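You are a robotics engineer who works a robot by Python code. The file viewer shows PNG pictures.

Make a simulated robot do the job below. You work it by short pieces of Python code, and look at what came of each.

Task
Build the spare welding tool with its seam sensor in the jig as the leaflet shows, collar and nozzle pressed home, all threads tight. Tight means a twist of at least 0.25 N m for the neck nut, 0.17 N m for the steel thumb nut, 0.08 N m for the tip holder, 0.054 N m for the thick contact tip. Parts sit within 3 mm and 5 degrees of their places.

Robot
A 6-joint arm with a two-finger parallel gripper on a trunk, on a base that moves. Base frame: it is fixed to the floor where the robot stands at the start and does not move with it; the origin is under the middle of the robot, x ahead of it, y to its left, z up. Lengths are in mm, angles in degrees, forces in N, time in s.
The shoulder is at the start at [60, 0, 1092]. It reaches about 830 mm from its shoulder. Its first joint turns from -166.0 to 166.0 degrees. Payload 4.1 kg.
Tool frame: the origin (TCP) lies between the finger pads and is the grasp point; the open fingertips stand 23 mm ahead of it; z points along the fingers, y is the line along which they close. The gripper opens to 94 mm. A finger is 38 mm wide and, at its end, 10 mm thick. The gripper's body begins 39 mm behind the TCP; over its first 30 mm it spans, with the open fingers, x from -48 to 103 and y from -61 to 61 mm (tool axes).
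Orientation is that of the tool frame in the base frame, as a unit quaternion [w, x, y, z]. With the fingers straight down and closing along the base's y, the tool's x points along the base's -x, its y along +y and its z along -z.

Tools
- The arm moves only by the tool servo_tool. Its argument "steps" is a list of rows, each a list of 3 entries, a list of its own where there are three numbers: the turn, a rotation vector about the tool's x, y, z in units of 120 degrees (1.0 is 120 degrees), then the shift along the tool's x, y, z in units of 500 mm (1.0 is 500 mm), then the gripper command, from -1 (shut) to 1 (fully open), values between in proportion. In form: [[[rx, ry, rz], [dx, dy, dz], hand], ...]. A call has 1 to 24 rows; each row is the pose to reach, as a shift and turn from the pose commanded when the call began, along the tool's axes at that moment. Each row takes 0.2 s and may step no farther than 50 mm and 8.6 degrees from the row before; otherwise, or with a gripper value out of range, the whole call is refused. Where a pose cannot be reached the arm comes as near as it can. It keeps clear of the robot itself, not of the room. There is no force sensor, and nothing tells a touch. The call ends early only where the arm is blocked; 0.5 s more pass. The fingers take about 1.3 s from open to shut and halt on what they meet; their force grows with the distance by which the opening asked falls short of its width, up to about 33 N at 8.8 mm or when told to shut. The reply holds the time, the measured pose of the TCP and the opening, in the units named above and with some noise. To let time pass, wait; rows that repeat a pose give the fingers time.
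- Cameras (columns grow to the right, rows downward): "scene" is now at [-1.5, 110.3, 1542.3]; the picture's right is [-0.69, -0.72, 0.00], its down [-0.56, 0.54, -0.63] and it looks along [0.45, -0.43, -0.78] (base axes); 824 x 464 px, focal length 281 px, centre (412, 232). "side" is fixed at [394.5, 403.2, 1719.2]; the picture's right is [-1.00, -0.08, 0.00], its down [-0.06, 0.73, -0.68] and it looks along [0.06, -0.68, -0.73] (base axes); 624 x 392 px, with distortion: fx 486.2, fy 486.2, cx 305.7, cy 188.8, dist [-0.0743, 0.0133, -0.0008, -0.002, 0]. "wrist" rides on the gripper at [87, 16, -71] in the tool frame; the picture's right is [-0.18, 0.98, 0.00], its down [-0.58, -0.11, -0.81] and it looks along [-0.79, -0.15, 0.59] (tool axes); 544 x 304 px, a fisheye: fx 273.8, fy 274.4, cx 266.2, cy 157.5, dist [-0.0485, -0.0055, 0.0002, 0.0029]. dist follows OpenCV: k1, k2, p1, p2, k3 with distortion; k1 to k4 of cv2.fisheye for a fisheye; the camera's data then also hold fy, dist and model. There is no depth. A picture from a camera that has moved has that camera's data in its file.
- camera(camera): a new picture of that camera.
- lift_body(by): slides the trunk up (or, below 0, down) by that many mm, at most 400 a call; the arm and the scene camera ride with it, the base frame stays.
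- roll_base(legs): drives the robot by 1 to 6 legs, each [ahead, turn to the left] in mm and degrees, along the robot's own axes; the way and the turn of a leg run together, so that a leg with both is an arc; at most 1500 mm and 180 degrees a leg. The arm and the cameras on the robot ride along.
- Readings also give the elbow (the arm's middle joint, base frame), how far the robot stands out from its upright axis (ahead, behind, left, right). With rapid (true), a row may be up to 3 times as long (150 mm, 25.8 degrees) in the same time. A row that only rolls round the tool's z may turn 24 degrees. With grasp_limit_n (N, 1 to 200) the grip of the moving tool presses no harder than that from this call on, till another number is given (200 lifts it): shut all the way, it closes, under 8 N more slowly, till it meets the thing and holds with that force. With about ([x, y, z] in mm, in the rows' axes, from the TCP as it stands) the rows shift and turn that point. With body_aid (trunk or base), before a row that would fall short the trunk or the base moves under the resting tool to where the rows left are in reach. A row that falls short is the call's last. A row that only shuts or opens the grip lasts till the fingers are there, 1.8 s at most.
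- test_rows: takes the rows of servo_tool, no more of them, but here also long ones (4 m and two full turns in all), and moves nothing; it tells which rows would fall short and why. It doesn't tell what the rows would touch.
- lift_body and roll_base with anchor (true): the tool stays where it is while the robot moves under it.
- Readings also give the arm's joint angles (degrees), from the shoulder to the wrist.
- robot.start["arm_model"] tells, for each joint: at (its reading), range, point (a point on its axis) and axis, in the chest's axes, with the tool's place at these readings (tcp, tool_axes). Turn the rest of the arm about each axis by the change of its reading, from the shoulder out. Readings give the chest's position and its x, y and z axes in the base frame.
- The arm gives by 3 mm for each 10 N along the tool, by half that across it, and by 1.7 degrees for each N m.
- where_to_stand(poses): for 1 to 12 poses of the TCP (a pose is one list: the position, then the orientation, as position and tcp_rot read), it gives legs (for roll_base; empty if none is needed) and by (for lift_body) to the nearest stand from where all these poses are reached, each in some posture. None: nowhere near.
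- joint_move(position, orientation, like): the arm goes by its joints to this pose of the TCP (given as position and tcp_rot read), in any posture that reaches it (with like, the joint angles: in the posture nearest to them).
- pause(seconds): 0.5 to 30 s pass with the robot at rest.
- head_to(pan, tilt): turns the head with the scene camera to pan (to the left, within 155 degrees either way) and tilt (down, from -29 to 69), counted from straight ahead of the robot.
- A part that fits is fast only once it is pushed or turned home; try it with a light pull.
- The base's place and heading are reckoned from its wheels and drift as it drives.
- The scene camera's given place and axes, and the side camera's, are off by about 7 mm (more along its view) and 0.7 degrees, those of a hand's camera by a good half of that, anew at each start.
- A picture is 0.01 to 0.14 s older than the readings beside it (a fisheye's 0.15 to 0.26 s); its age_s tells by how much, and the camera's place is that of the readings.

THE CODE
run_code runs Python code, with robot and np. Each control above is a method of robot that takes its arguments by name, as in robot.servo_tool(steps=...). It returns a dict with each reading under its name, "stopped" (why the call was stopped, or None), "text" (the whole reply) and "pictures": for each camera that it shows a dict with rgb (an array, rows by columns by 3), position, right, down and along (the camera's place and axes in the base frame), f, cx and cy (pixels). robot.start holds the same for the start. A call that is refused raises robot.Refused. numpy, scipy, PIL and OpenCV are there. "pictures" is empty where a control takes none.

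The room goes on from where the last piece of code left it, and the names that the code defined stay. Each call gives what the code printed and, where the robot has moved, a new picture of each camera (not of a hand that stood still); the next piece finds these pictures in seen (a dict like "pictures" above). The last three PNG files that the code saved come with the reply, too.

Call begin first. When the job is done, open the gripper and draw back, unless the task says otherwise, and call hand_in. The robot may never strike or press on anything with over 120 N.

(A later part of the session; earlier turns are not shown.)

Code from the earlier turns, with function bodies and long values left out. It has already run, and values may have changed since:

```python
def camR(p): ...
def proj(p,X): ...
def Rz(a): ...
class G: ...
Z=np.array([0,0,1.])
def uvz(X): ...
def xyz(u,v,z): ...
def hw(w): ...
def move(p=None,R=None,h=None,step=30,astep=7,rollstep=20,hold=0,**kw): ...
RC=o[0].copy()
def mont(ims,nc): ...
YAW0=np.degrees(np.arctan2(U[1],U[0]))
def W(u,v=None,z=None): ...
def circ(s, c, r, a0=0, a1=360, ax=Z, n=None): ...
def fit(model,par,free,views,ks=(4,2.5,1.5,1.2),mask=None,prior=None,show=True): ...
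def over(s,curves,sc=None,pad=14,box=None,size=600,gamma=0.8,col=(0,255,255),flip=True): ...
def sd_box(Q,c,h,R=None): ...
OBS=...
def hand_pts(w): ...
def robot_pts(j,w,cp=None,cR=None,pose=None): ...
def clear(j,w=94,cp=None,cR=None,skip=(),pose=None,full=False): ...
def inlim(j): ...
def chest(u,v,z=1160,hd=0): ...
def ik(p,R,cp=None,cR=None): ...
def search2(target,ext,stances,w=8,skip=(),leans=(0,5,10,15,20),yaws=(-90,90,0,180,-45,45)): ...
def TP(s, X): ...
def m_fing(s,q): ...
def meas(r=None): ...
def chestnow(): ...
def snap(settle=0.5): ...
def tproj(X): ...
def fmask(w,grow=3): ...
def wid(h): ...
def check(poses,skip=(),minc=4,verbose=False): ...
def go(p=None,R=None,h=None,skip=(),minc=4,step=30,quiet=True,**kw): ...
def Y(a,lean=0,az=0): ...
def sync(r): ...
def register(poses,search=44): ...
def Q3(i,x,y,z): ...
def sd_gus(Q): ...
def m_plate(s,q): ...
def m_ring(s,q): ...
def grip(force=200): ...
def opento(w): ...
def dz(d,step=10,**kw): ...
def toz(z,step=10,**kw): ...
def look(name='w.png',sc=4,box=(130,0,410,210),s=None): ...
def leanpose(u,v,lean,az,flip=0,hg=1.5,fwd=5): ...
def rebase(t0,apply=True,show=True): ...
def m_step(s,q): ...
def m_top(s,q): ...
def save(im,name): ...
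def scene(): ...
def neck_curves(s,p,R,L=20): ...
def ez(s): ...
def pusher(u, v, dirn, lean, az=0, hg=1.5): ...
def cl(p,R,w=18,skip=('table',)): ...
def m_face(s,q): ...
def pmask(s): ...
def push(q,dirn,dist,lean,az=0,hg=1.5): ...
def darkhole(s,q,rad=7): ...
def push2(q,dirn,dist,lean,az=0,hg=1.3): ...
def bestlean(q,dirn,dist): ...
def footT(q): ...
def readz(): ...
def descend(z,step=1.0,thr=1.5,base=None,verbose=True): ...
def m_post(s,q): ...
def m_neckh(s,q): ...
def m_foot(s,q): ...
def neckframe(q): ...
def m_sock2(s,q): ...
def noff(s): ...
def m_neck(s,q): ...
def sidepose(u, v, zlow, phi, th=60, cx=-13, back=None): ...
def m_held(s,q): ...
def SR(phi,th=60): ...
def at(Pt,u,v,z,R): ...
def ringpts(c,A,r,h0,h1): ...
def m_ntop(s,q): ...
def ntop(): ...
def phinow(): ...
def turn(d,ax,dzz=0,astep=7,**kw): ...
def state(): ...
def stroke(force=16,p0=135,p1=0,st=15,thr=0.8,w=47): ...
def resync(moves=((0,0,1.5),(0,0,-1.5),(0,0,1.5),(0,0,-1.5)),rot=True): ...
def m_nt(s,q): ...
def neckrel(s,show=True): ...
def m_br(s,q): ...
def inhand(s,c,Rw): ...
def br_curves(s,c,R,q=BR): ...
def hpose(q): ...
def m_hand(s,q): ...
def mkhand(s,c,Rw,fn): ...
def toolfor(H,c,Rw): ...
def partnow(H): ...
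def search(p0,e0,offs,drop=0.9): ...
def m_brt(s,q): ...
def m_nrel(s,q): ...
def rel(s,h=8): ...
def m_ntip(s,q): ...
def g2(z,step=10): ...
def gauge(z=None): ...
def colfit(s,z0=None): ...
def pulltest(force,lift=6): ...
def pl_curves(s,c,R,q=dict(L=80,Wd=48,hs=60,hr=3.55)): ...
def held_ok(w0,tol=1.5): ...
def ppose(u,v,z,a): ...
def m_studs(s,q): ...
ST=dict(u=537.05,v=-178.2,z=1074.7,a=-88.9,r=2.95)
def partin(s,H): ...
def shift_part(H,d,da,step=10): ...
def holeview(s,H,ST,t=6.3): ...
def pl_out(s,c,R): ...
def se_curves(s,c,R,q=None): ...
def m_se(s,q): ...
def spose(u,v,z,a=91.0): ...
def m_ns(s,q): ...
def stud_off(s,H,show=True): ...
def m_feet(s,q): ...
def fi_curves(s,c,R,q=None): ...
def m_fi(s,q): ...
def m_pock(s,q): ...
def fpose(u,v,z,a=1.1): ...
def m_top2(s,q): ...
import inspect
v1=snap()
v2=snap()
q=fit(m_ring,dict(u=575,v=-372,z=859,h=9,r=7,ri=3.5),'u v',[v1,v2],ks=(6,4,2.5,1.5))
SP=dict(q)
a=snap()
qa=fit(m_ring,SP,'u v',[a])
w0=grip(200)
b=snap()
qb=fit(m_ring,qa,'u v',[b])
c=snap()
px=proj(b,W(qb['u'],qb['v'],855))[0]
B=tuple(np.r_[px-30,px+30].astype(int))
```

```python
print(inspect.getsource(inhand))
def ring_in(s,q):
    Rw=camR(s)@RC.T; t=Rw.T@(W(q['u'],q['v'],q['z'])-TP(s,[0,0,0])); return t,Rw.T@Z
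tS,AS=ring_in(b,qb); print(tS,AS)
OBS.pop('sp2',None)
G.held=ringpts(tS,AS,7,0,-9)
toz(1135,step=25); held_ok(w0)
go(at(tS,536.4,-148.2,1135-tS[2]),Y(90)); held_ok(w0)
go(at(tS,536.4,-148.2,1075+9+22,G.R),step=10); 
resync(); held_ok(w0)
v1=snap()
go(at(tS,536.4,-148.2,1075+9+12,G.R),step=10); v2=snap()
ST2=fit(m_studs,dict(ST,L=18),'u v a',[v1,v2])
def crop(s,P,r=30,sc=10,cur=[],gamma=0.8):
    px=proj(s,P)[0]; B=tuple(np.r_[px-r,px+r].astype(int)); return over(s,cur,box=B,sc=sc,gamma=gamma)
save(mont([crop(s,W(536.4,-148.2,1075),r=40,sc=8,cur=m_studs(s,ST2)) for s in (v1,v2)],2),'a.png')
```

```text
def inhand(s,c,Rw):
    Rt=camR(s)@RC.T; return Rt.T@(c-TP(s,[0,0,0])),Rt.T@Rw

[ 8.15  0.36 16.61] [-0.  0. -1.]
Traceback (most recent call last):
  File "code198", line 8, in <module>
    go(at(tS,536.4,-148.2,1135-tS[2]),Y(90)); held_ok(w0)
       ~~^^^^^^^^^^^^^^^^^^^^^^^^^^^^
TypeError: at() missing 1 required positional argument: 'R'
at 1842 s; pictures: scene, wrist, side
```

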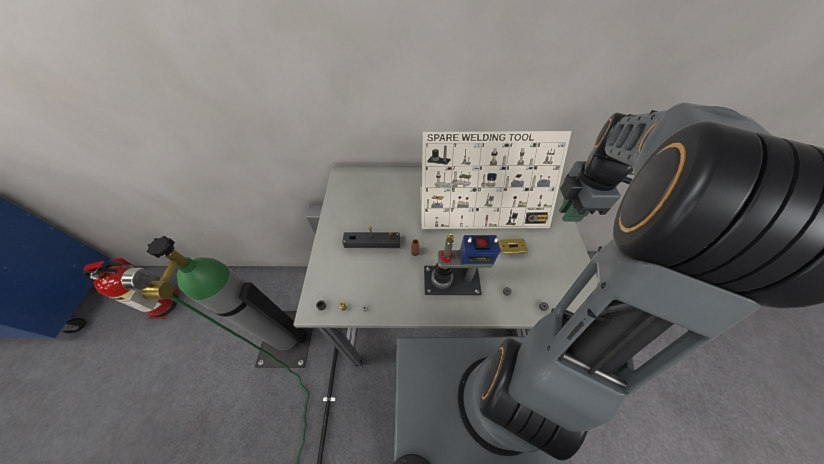

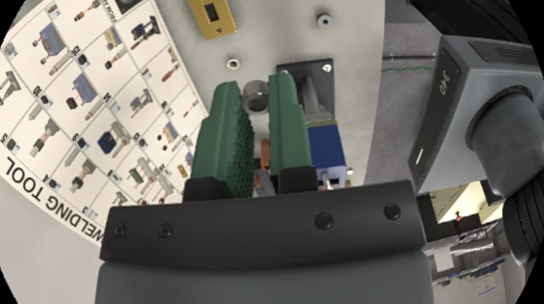

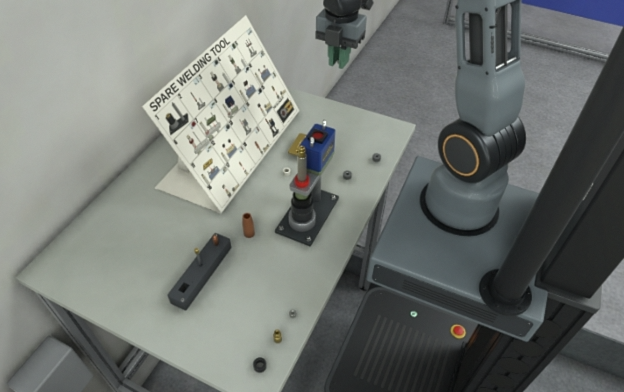

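```python
def crop(s,P,r=30,sc=10,cur=[],gamma=0.8):
    px=proj(s,P)[0]; B=tuple(np.r_[px-r,px+r].astype(int)); return over(s,cur,box=B,sc=sc,gamma=gamma)
go(at(tS,536.4,-148.2,1135-tS[2],Y(90)),Y(90)); held_ok(w0)
go(at(tS,536.4,-148.2,1075+9+22,G.R),step=10); 
resync(); held_ok(w0)
v1=snap()
go(at(tS,536.4,-148.2,1075+9+12,G.R),step=10); v2=snap()
ST2=fit(m_studs,dict(ST,L=18),'u v a',[v1,v2])
save(mont([crop(s,W(536.4,-148.2,1075),r=40,sc=8,cur=m_studs(s,ST2)) for s in (v1,v2)],2),'a.png')
```

```text
resync [-0.1   0.01  0.43] [0.11 0.27 0.24] sd [0.4  0.62 0.33]
u=536.56(9.28) v=-178.33(0.26) a=-88.64(17.73) | n 55/136 med 0.38 px
at 1851 s; pictures: scene, wrist, side, a.png
```

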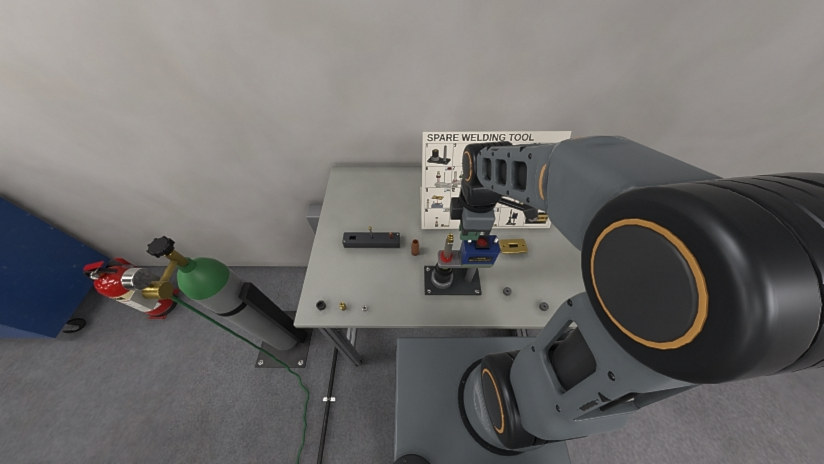

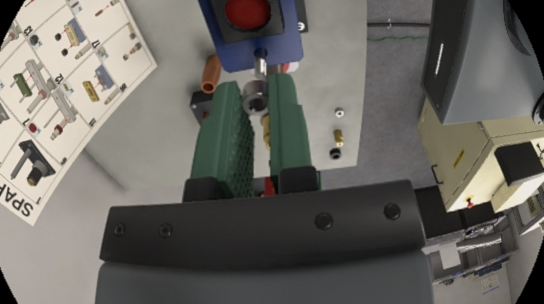

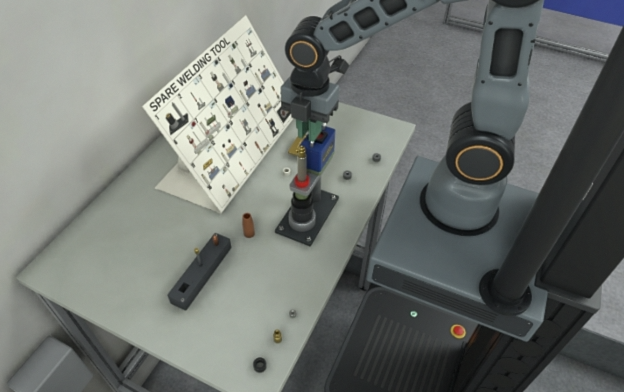

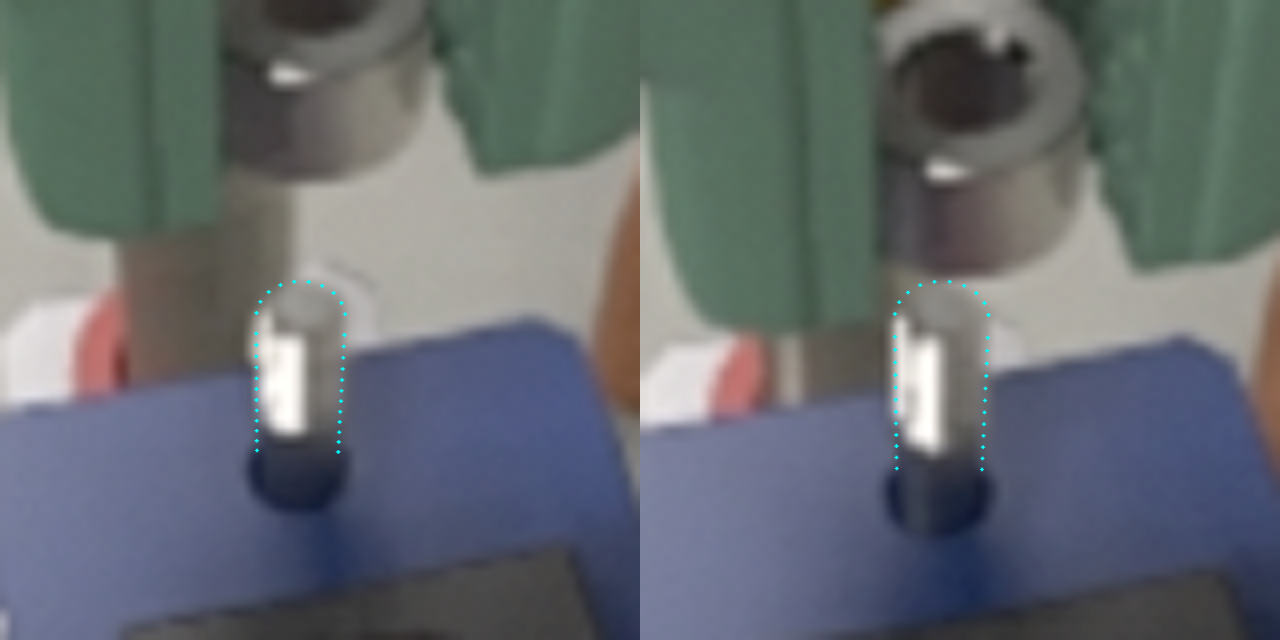

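```python
def studpos(ST,sg): 
    return uvz(W(ST['u'],ST['v'],ST['z'])+Rz(YAW0+ST['a'])[:,0]*sg*30)
S1=studpos(ST2,-1); print(S1, uvz(TP(v2,tS)), uvz(G.p+G.R@tS))
move(at(tS,S1[0],S1[1],1075+9+3,G.R),quiet=True,step=5); v3=snap(); print(uvz(TP(v3,tS)))
r=descend(1075+9-5+tS[2],step=1.5,thr=1.3)
v4=snap()
save(mont([crop(s,W(536.4,-148.2,1075),r=40,sc=8,cur=m_studs(s,ST2)) for s in (v3,v4)],2),'a.png')
```

```text
[ 535.85 -148.34 1074.7 ] [ 537.01 -148.68 1096.8 ] [ 536.4 -148.2 1096. ]
[ 536.26 -147.77 1088.2 ]
free [(1102.1, 0.6), (1100.6, 0.5), (1099.1, -0.2), (1097.6, -0.3), (1096.1, -0.3), (1095.6, 0.3)] lat [-0.37 -0.68]
at 1859 s; pictures: scene, wrist, side, a.png
```

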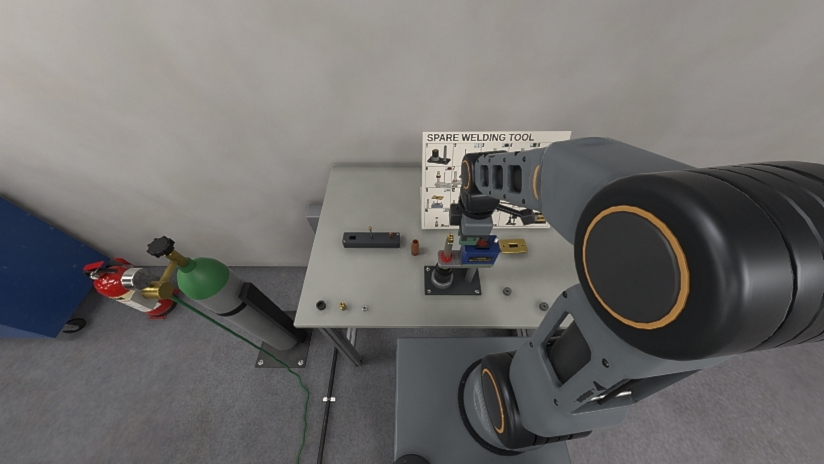

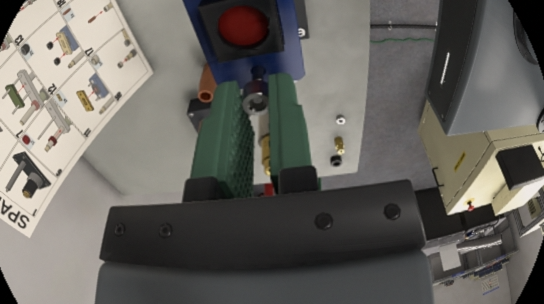

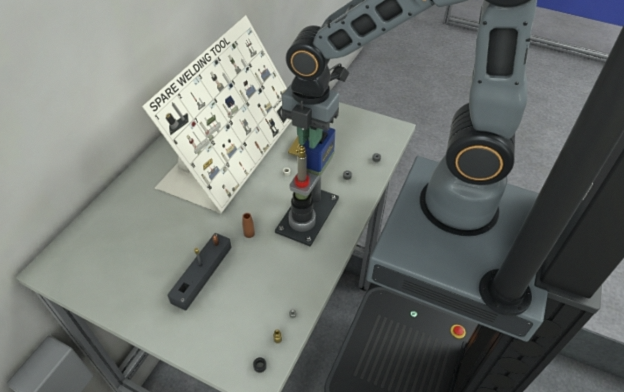

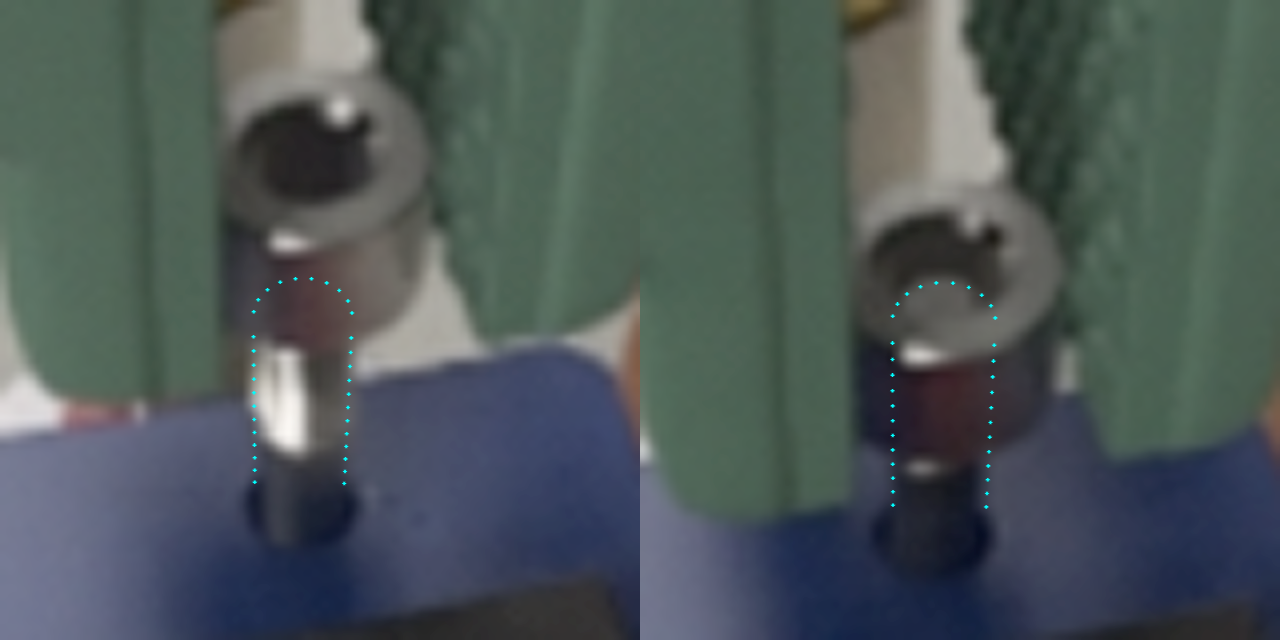

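```python
r=descend(1083,step=3,thr=1.4)
if r is None: r=descend(1075.5,step=1.0,thr=1.3)
print(r, G.last['width'])
if r and r<1080:
    toz(r-0.2); opento(24); G.held=None
    a=snap(); dz(45,step=10); b=snap()
    save(mont([crop(s,W(536.4,-148.2,1065),r=40,sc=8) for s in (a,b)],2),'a.png')
```

```text
free [(1092.6, -0.3), (1089.6, 0.1), (1086.6, -0.7), (1083.6, -0.5), (1083.0, -0.1)] lat [0.21 0.19]
contact [(1081.0, -0.1), (1080.0, 0.5), (1079.0, 0.2), (1078.0, 1.0), (1077.0, 1.9)] lat [-0.08  0.05] -> z 1079.5
1079.5388452826803 12.8
at 1875 s; pictures: scene, wrist, side, a.png
```

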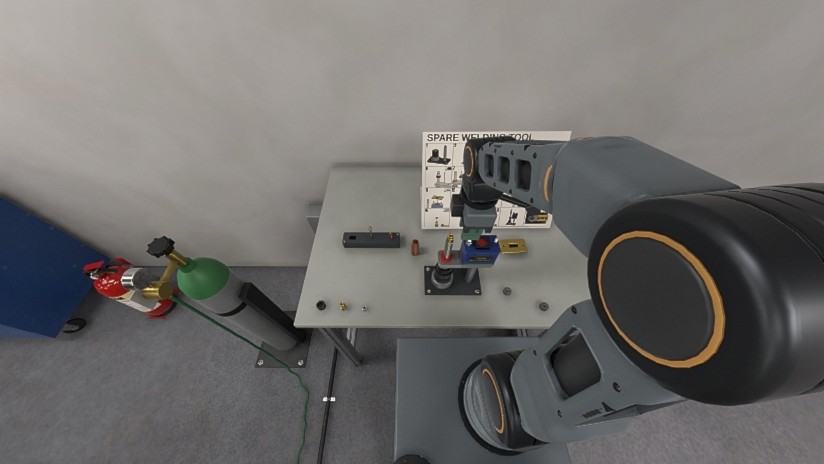

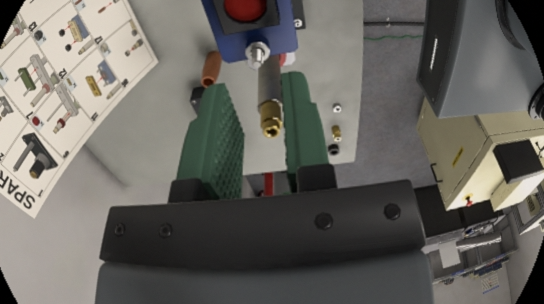

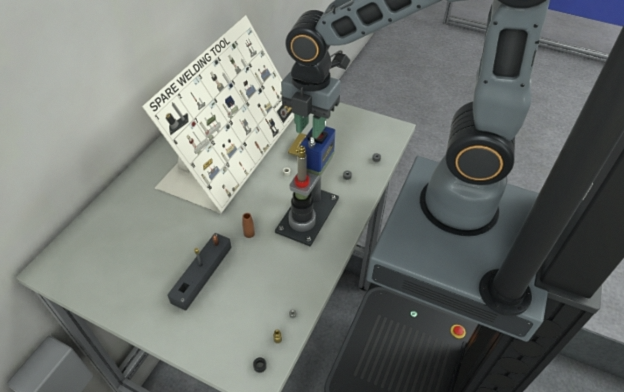

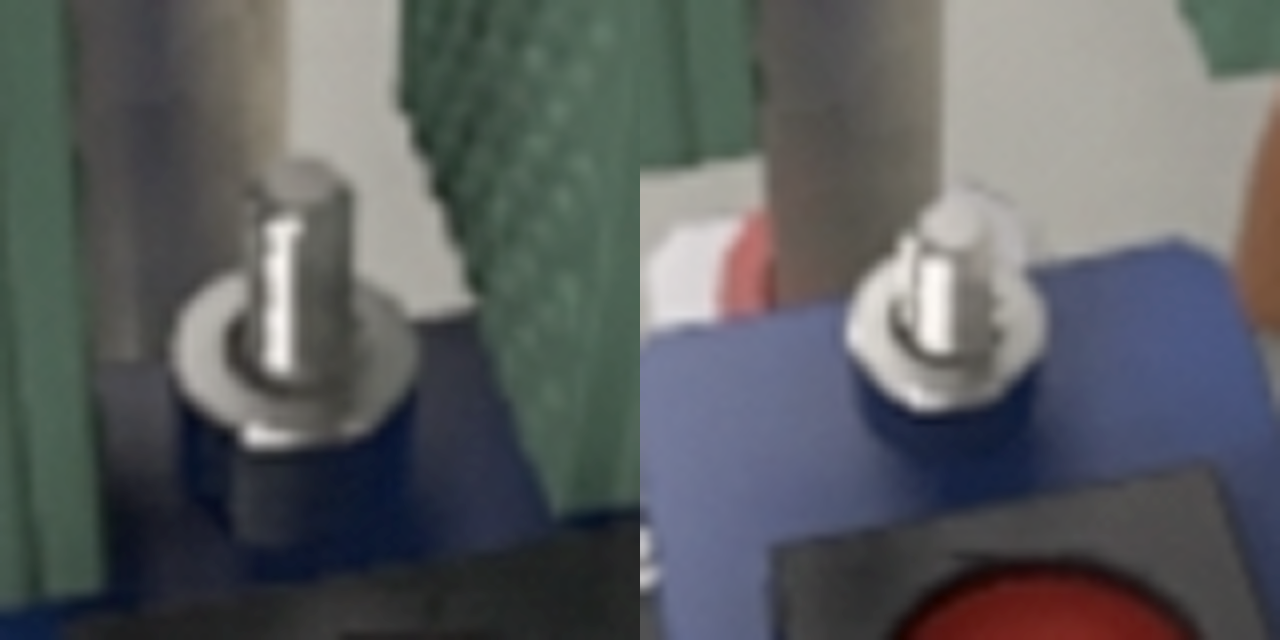

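```python
go(xyz(536,-140,1145),Y(90),h=hw(30))
go(xyz(450,102,1145),Y(90))
go(xyz(450,102,925),Y(90))
resync(); v1=snap()
go(xyz(450,102,900),Y(90)); v2=snap()
q=fit(m_ring,dict(u=450,v=110,z=859,h=9,r=7,ri=3.7),'u v',[v1,v2],ks=(8,6,4,2.5,1.5))
save(mont([crop(s,W(q['u'],q['v'],855),cur=m_ring(s,q)) for s in (v1,v2)],2),'a.png')
```

```text
resync [ 1.23 -1.18 -0.58] [ 0.07 -0.16 -0.3 ] sd [0.49 0.47 0.57]
u=448.57(0.06) v=107.05(0.08) | n 98/142 med 0.69 px
at 1886 s; pictures: scene, wrist, side, a.png
```

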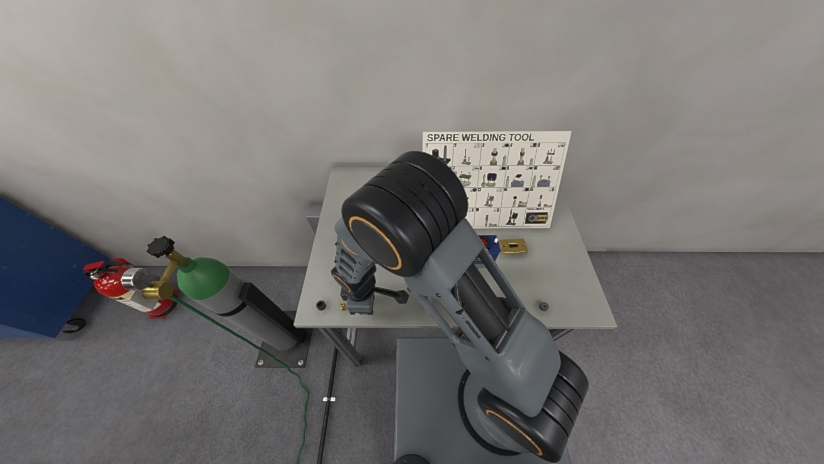

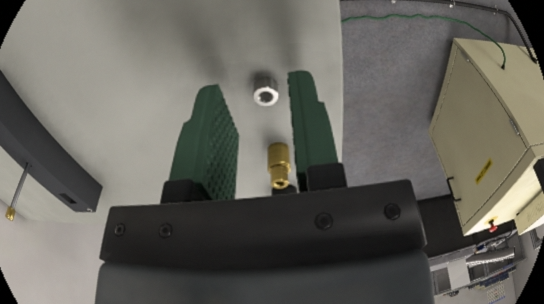

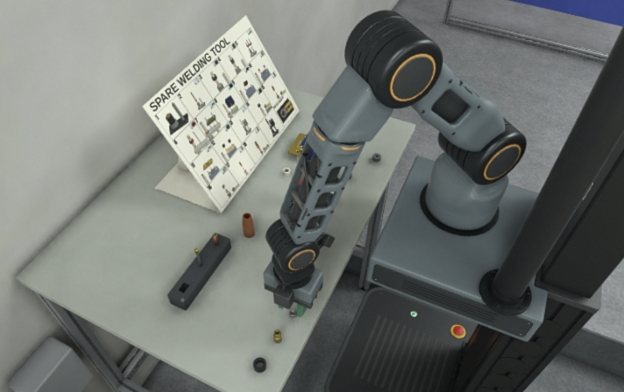

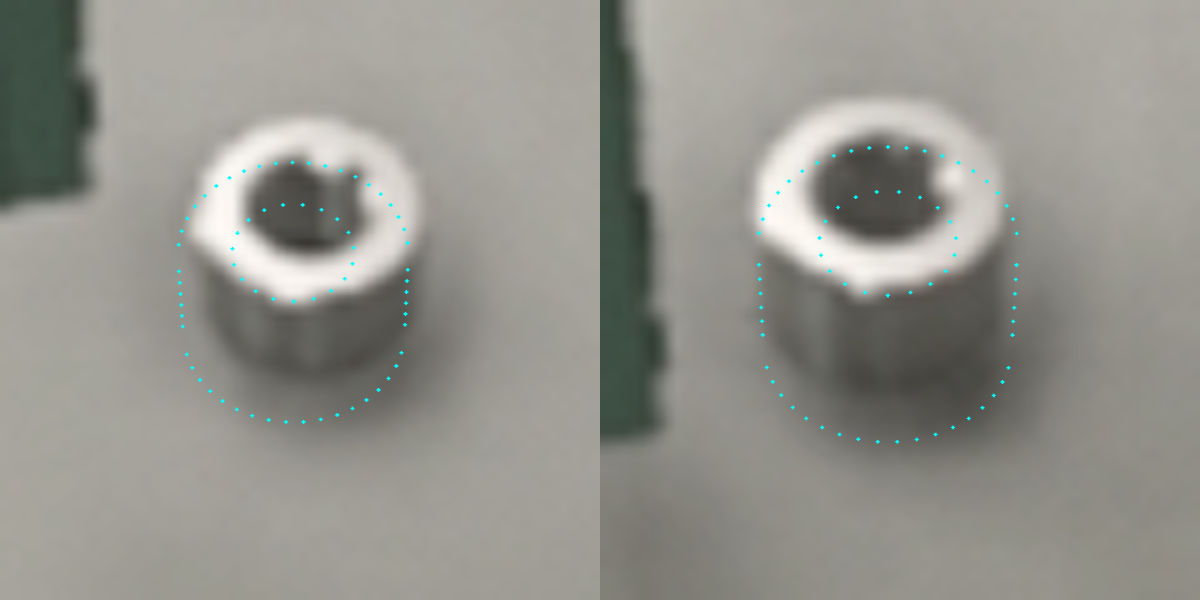

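```python
q=fit(m_ring,dict(u=448.8,v=111,z=859,h=9,r=7,ri=3.7),'u v',[v1,v2],ks=(2.5,1.5))
go(xyz(q['u'],q['v']-8,885),Y(90),h=hw(28),skip=('sp1',))
toz(875,step=5); print(state())
a=snap(); qa=fit(m_ring,q,'u v',[a],ks=(2.5,1.5,1.2))
save(mont([crop(s,W(q['u'],q['v'],855),cur=m_ring(s,qq)) for s,qq in ((v1,q),(v2,q),(a,qa))],3),'a.png')
```

```text
u=449.01(0.06) v=110.49(0.06) | n 122/142 med 0.48 px
(array([ 0.36,  1.13, -0.28]), array([-0.29, -0.2 ,  0.01]))
u=449.52(0.06) v=110.12(0.07) | n 59/71 med 0.23 px
at 1888 s; pictures: scene, wrist, side, a.png
```

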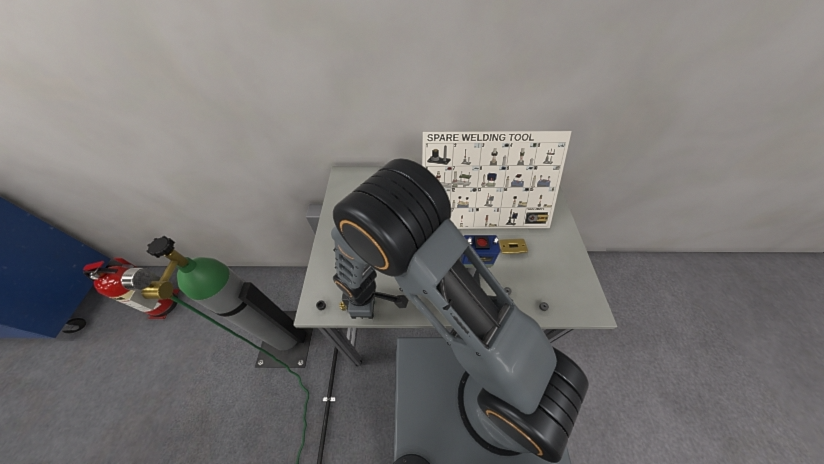

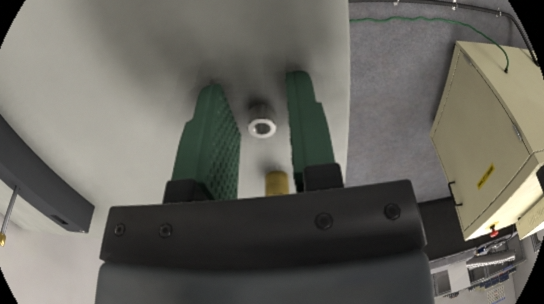

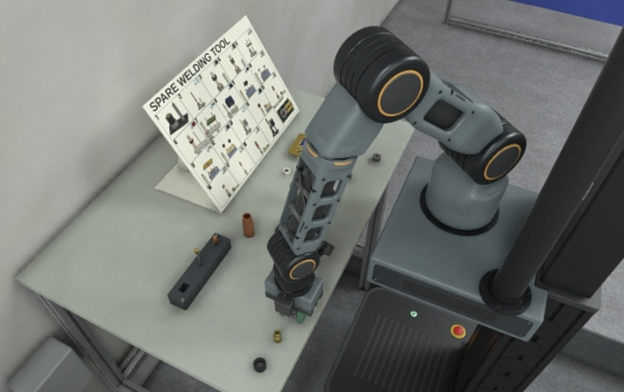

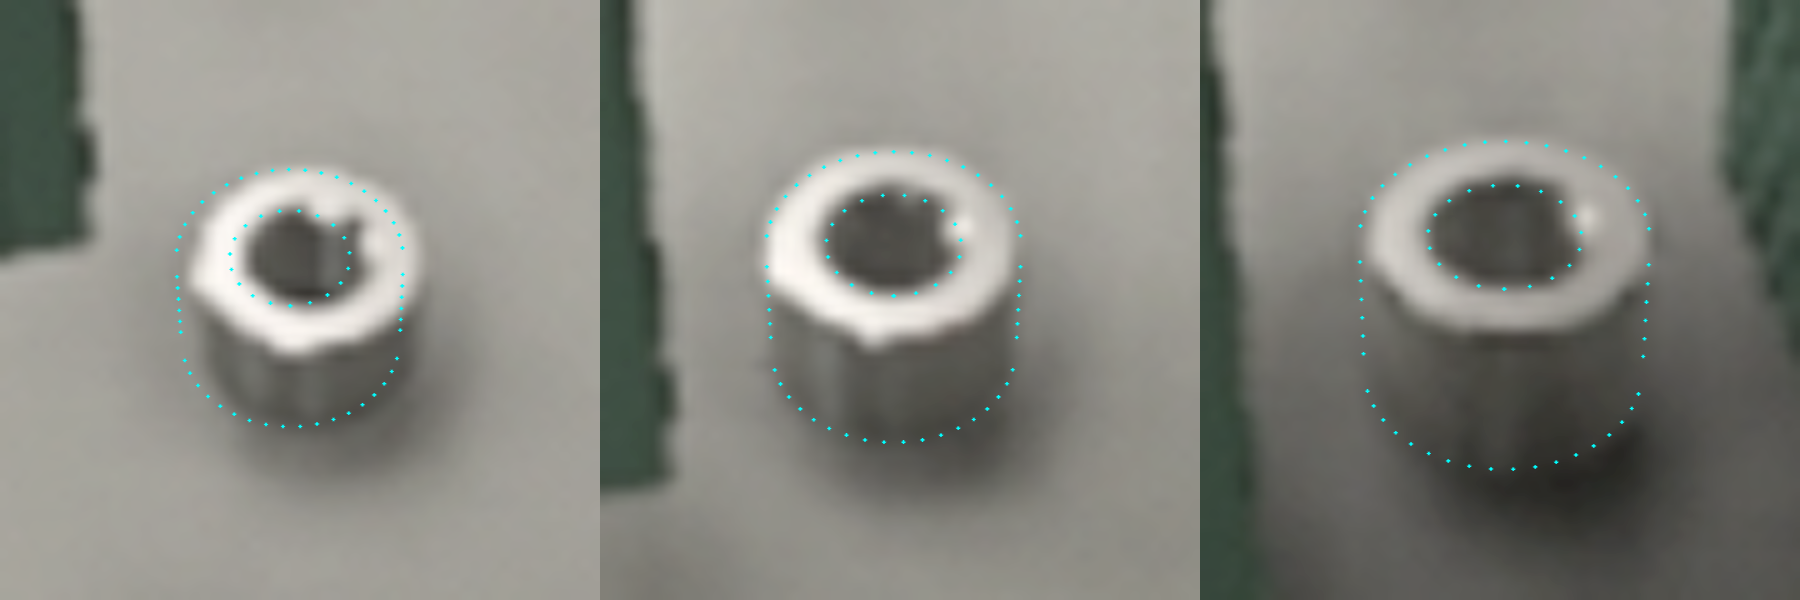

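```python
w0=grip(200)
b=snap(); qb=fit(m_ring,qa,'u v',[b],ks=(2.5,1.5,1.2))
tS,AS=ring_in(b,qb); print(tS, ring_in(a,qa)[0])
dz(25,step=8); c=snap(); held_ok(w0)
OBS.pop('sp1',None)
G.held=ringpts(tS,AS,7,0,-9)
toz(1145,step=25); held_ok(w0)
go(at(tS,537.4,-208.1,1145-tS[2],Y(90)),Y(90)); held_ok(w0)
go(at(tS,537.4,-208.1,1075+9+24,G.R),step=10); 
resync(); held_ok(w0)
v1=snap()
go(at(tS,537.4,-208.1,1075+9+15,G.R),step=10); v2=snap()
ST3=fit(m_studs,dict(ST,L=12),'u v a',[v1,v2])
def m_sp(s,t): 
    c=TP(s,t); return [circ(s,c,7,n=30),circ(s,c,3.7,n=20)]
save(mont([crop(b,W(qb['u'],qb['v'],855),cur=m_ring(b,qb))]+[crop(s,W(537.4,-208.1,1080),r=40,sc=7.5,cur=m_studs(s,ST3)+m_sp(s,tS)) for s in (v1,v2)],3),'a.png')
```

```text
grip width 12.4 err [ 0.65  1.33 -0.45]
u=449.71(0.23) v=110.04(0.10) | n 14/71 med 0.14 px
[-6.78 -0.41 15.71] [-6.95 -0.22 15.78]
resync [0.76 2.21 0.89] [-0.34 -0.19  0.  ] sd [0.22 0.36 0.57]
u=535.71(9.30) v=-177.66(0.19) a=-89.60(17.77) | n 27/136 med 0.14 px
at 1904 s; pictures: scene, wrist, side, a.png
```

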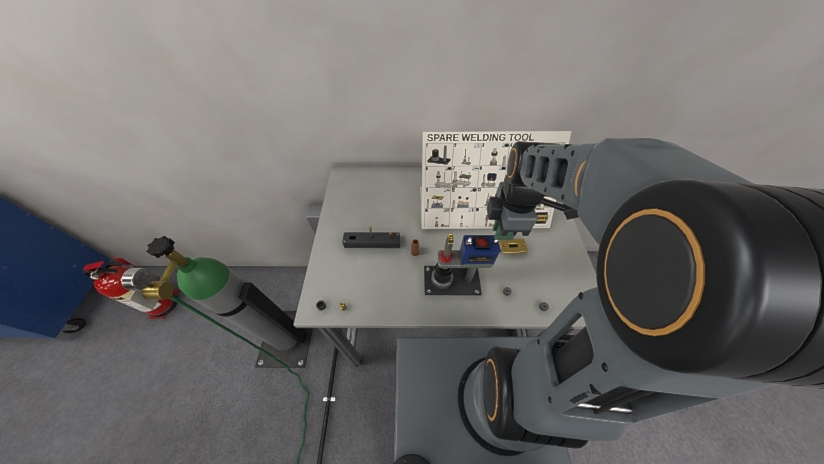

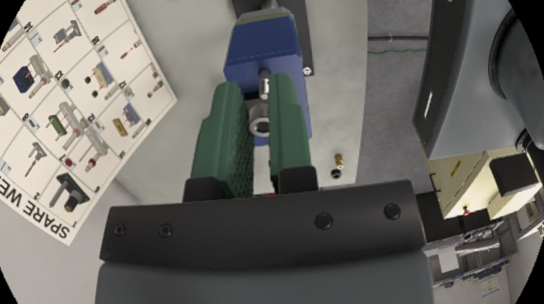

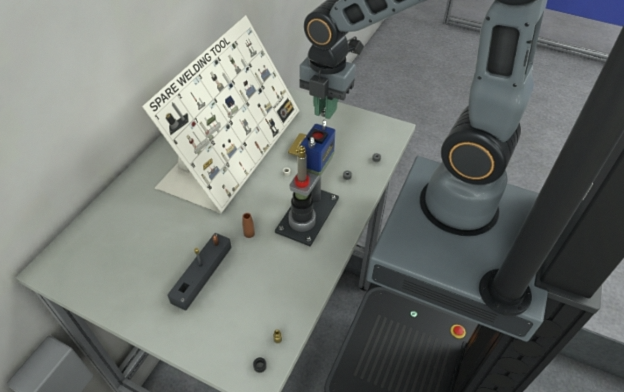

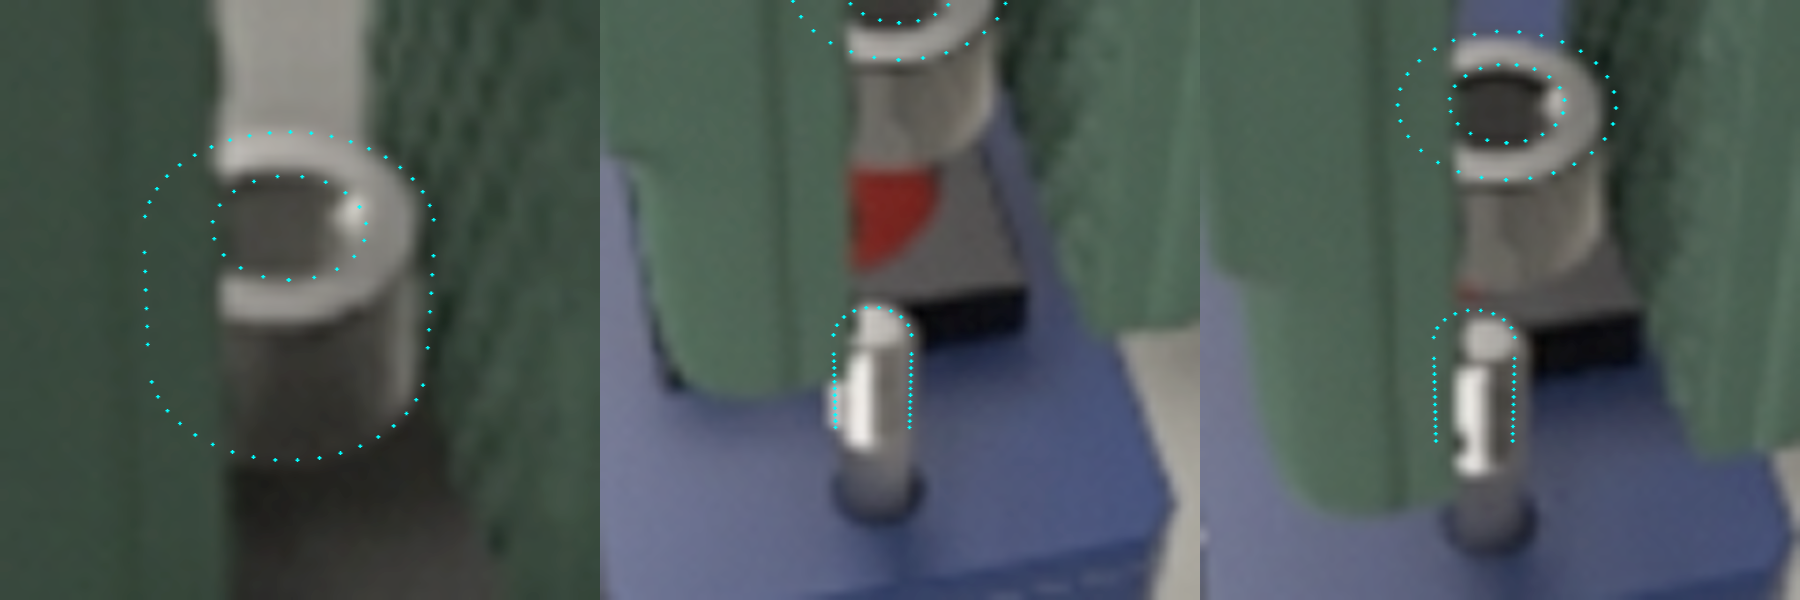

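```python
tS[1]=0.36
move(at(tS,536.6,-207.9,1075+9+3,G.R),quiet=True,step=5); v3=snap(); print(uvz(TP(v3,tS)))
r=descend(1075+9-5+tS[2],step=1.5,thr=1.3)
v4=snap()
ST3=dict(ST,u=536.3,v=-178.0,a=-89.2,L=15)
if r is None:
    r=descend(1082,step=3,thr=1.4)
    if r is None: r=descend(1074.5,step=1.0,thr=1.3)
v5=snap(); print(r,G.last['width'])
save(mont([crop(s,W(536.6,-207.9,1070),r=40,sc=7.5,cur=m_studs(s,ST3)) for s in (v3,v4,v5)],3),'a.png')
```

```text
[ 536.69 -208.24 1086.93]
free [(1101.3, 0.0), (1099.8, -0.1), (1098.3, -0.6), (1096.8, 0.5), (1095.3, 0.6), (1094.7, 0.5)] lat [ 0.15 -0.85]
free [(1091.7, 0.7), (1088.7, 0.4), (1085.7, -0.0), (1082.7, 0.1), (1082.0, 0.6)] lat [-0.87 -0.79]
contact [(1081.0, 0.4), (1080.0, -0.2), (1079.0, -0.1), (1078.0, 0.4), (1077.0, 1.6)] lat [-0.1  -0.37] -> z 1079.3
1079.2733824696415 12.5
at 1923 s; pictures: scene, wrist, side, a.png
```

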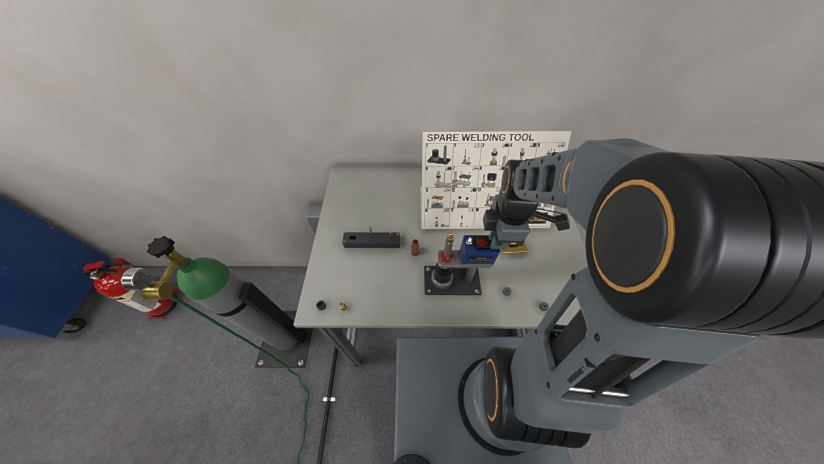

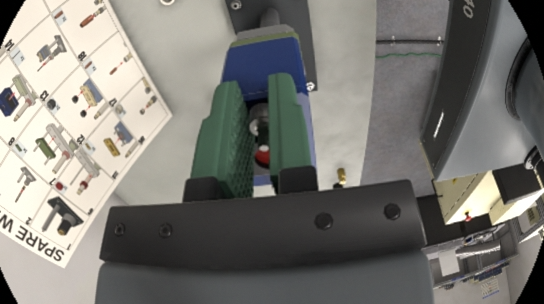

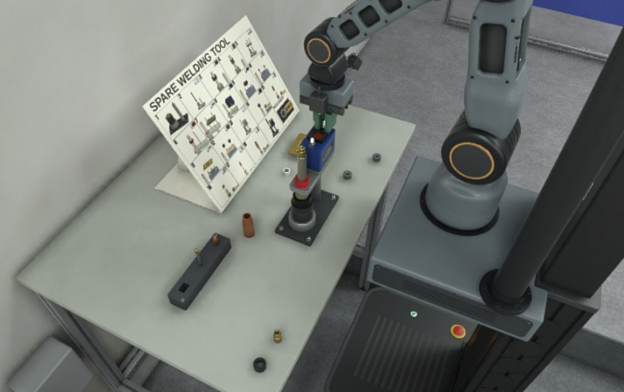

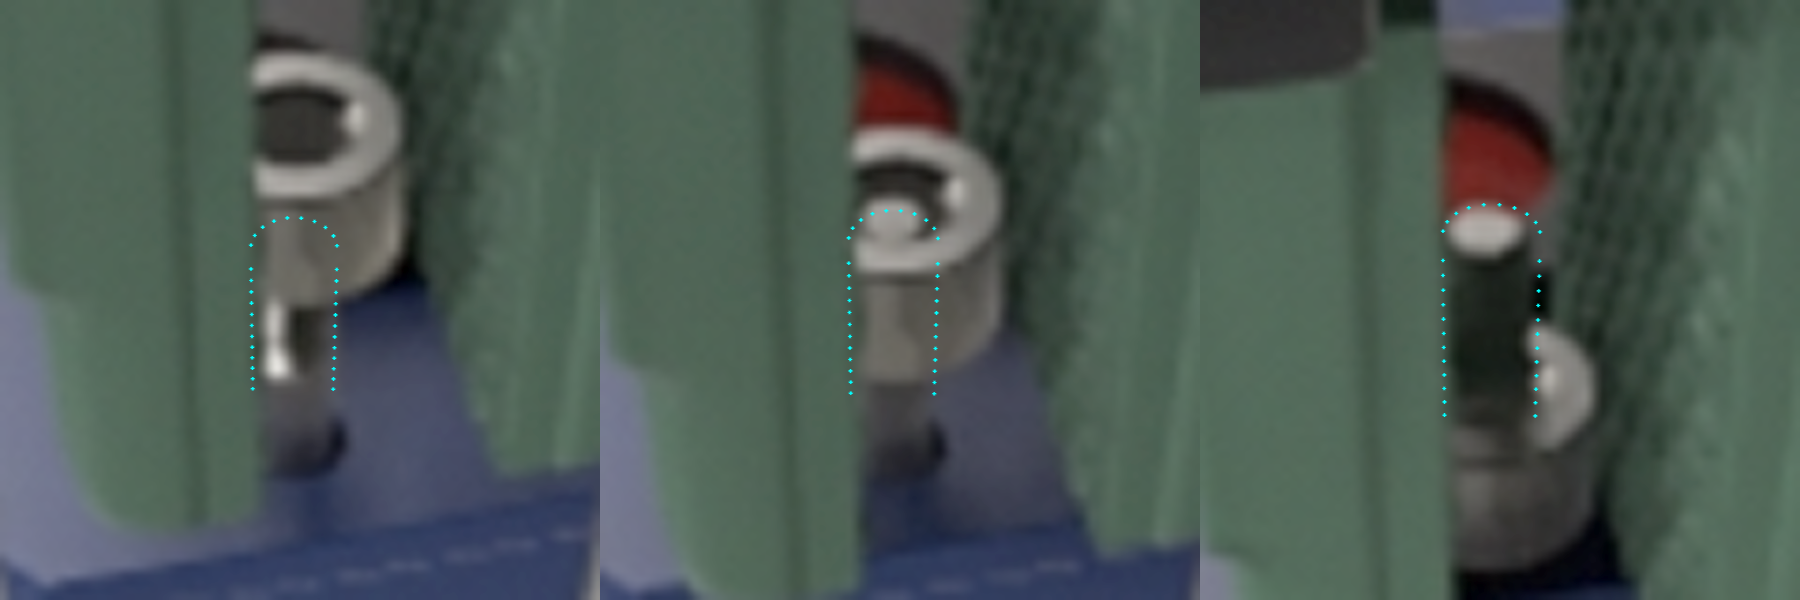

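```python
toz(1078.8); opento(26); G.held=None
dz(45,step=10); opento(70)
go(xyz(537,-178,1122),Y(90),skip=('stack','filt')); a=snap()
go(xyz(537,-178,1145),Y(90))
go(xyz(640,-330,1145),Y(90))
go(xyz(640,-322,935),Y(90),h=hw(80)); resync(); v1=snap()
save(mont([crop(a,W(537,-178,1060),r=70,sc=5),crop(v1,W(648,-330,858),r=70,sc=5)],2),'a.png')
```

```text
resync [-0.87 -0.16 -0.49] [0.2  0.34 0.03] sd [0.83 0.35 0.14]
at 1938 s; pictures: scene, wrist, side, a.png
```

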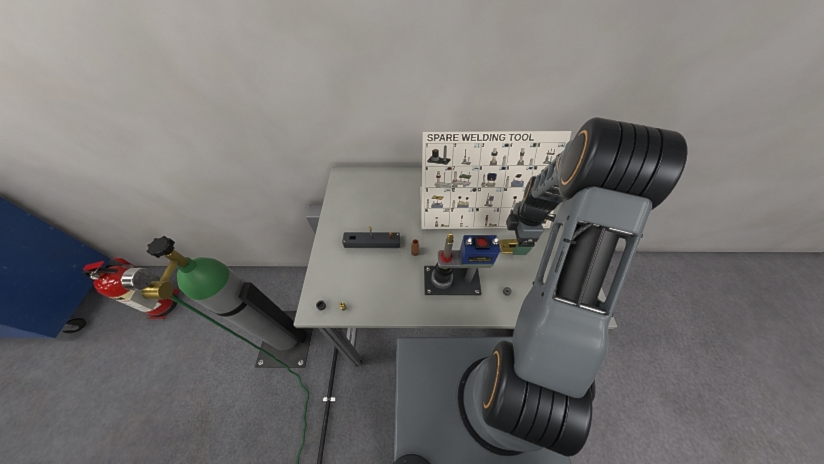

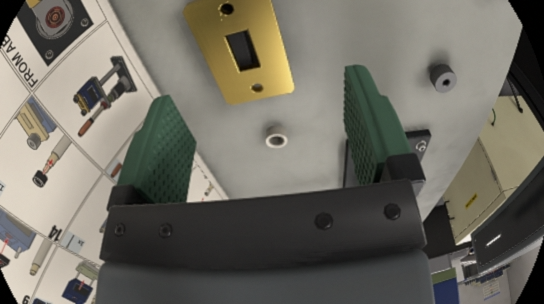

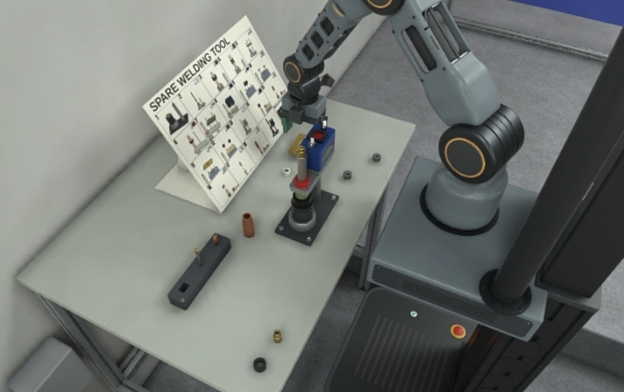

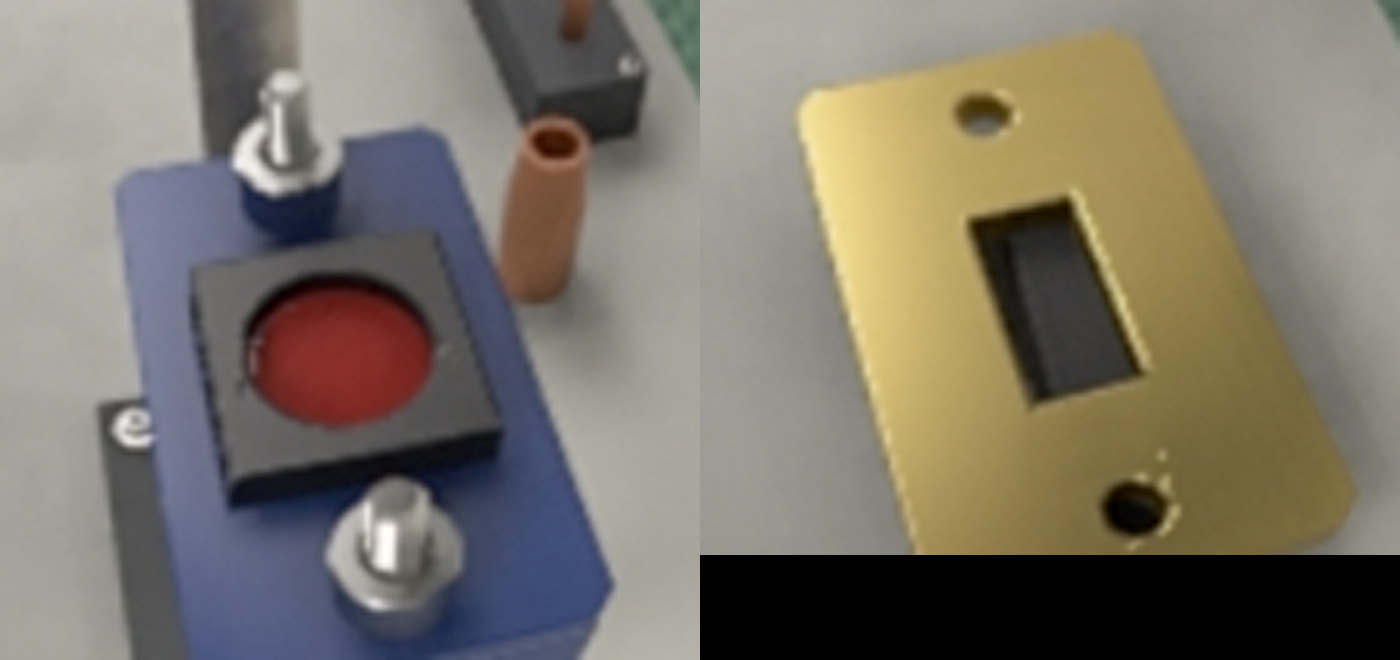

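```python
go(xyz(640,-345,935),Y(90)); v2=snap()
go(xyz(640,-365,905),Y(90)); v3=snap()
for z in (900,890,885):
    print(z,cl(xyz(645,-405,z),Y(90,36,90),80,skip=()))
save(mont([crop(s,W(648,-330,858),r=70,sc=5) for s in (v2,v3)],2),'a.png')
```

```text
900 [(19.2, 'table', 'hand'), (20.6, 'yellow', 'hand'), (28.0, 'stand', 'hand')]
890 [(9.2, 'table', 'hand'), (13.3, 'yellow', 'hand'), (24.5, 'stand', 'hand')]
885 [(4.2, 'table', 'hand'), (10.4, 'yellow', 'hand'), (24.1, 'stand', 'hand')]
at 1940 s; pictures: scene, wrist, side, a.png
```

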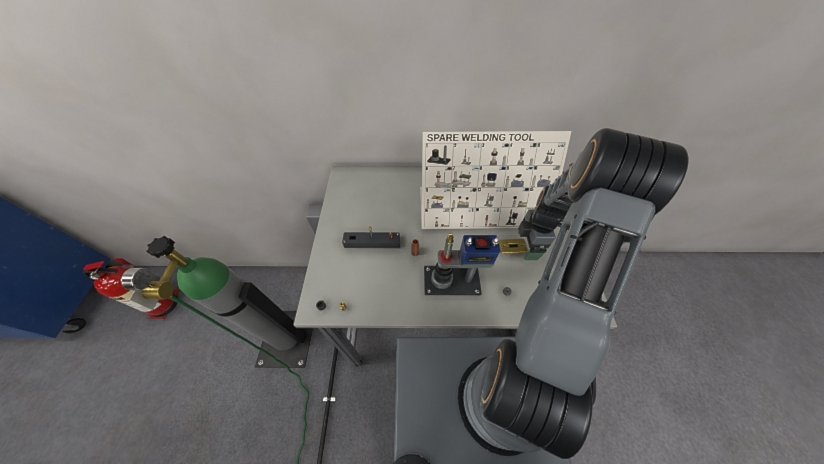

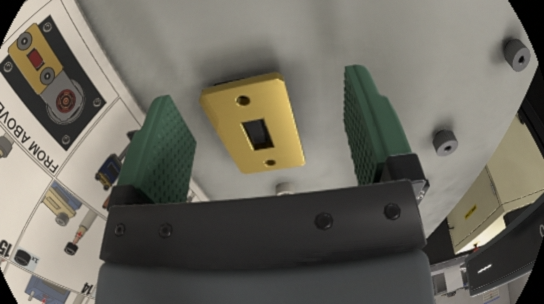

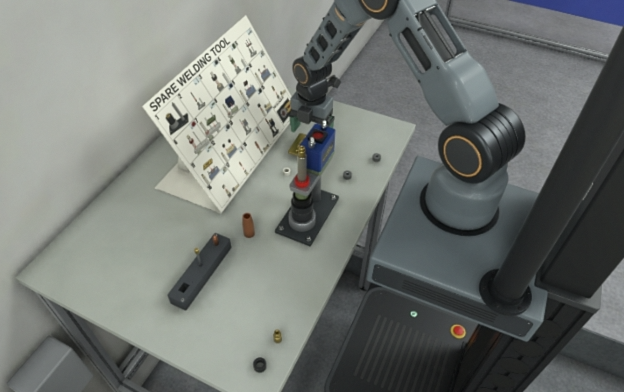

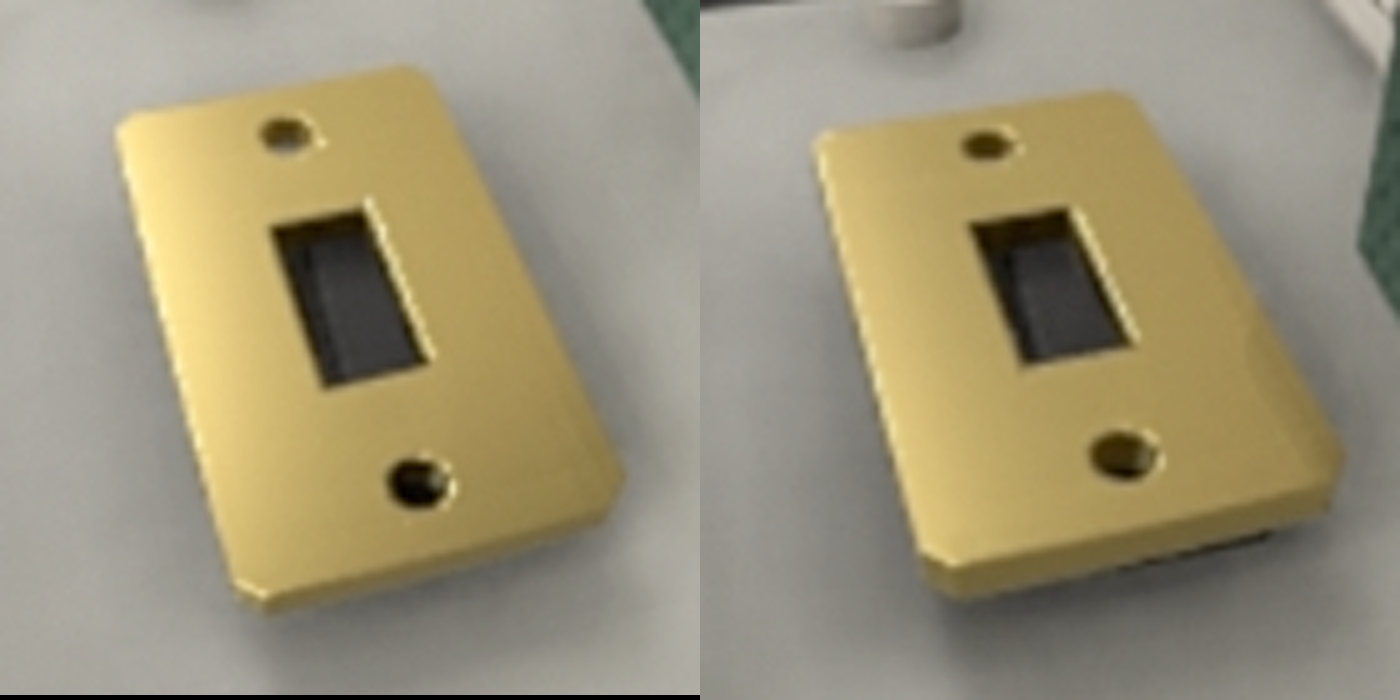

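```python
go(xyz(635,-415,925),Y(90))
go(xyz(635,-415,925),Y(90,36,90))
go(xyz(635,-410,897),Y(90,36,90)); v4=snap()
save(crop(v4,W(648,-330,858),r=60,sc=9,gamma=0.6),'a.png')
```

```text
at 1944 s; pictures: scene, wrist, side, a.png
```

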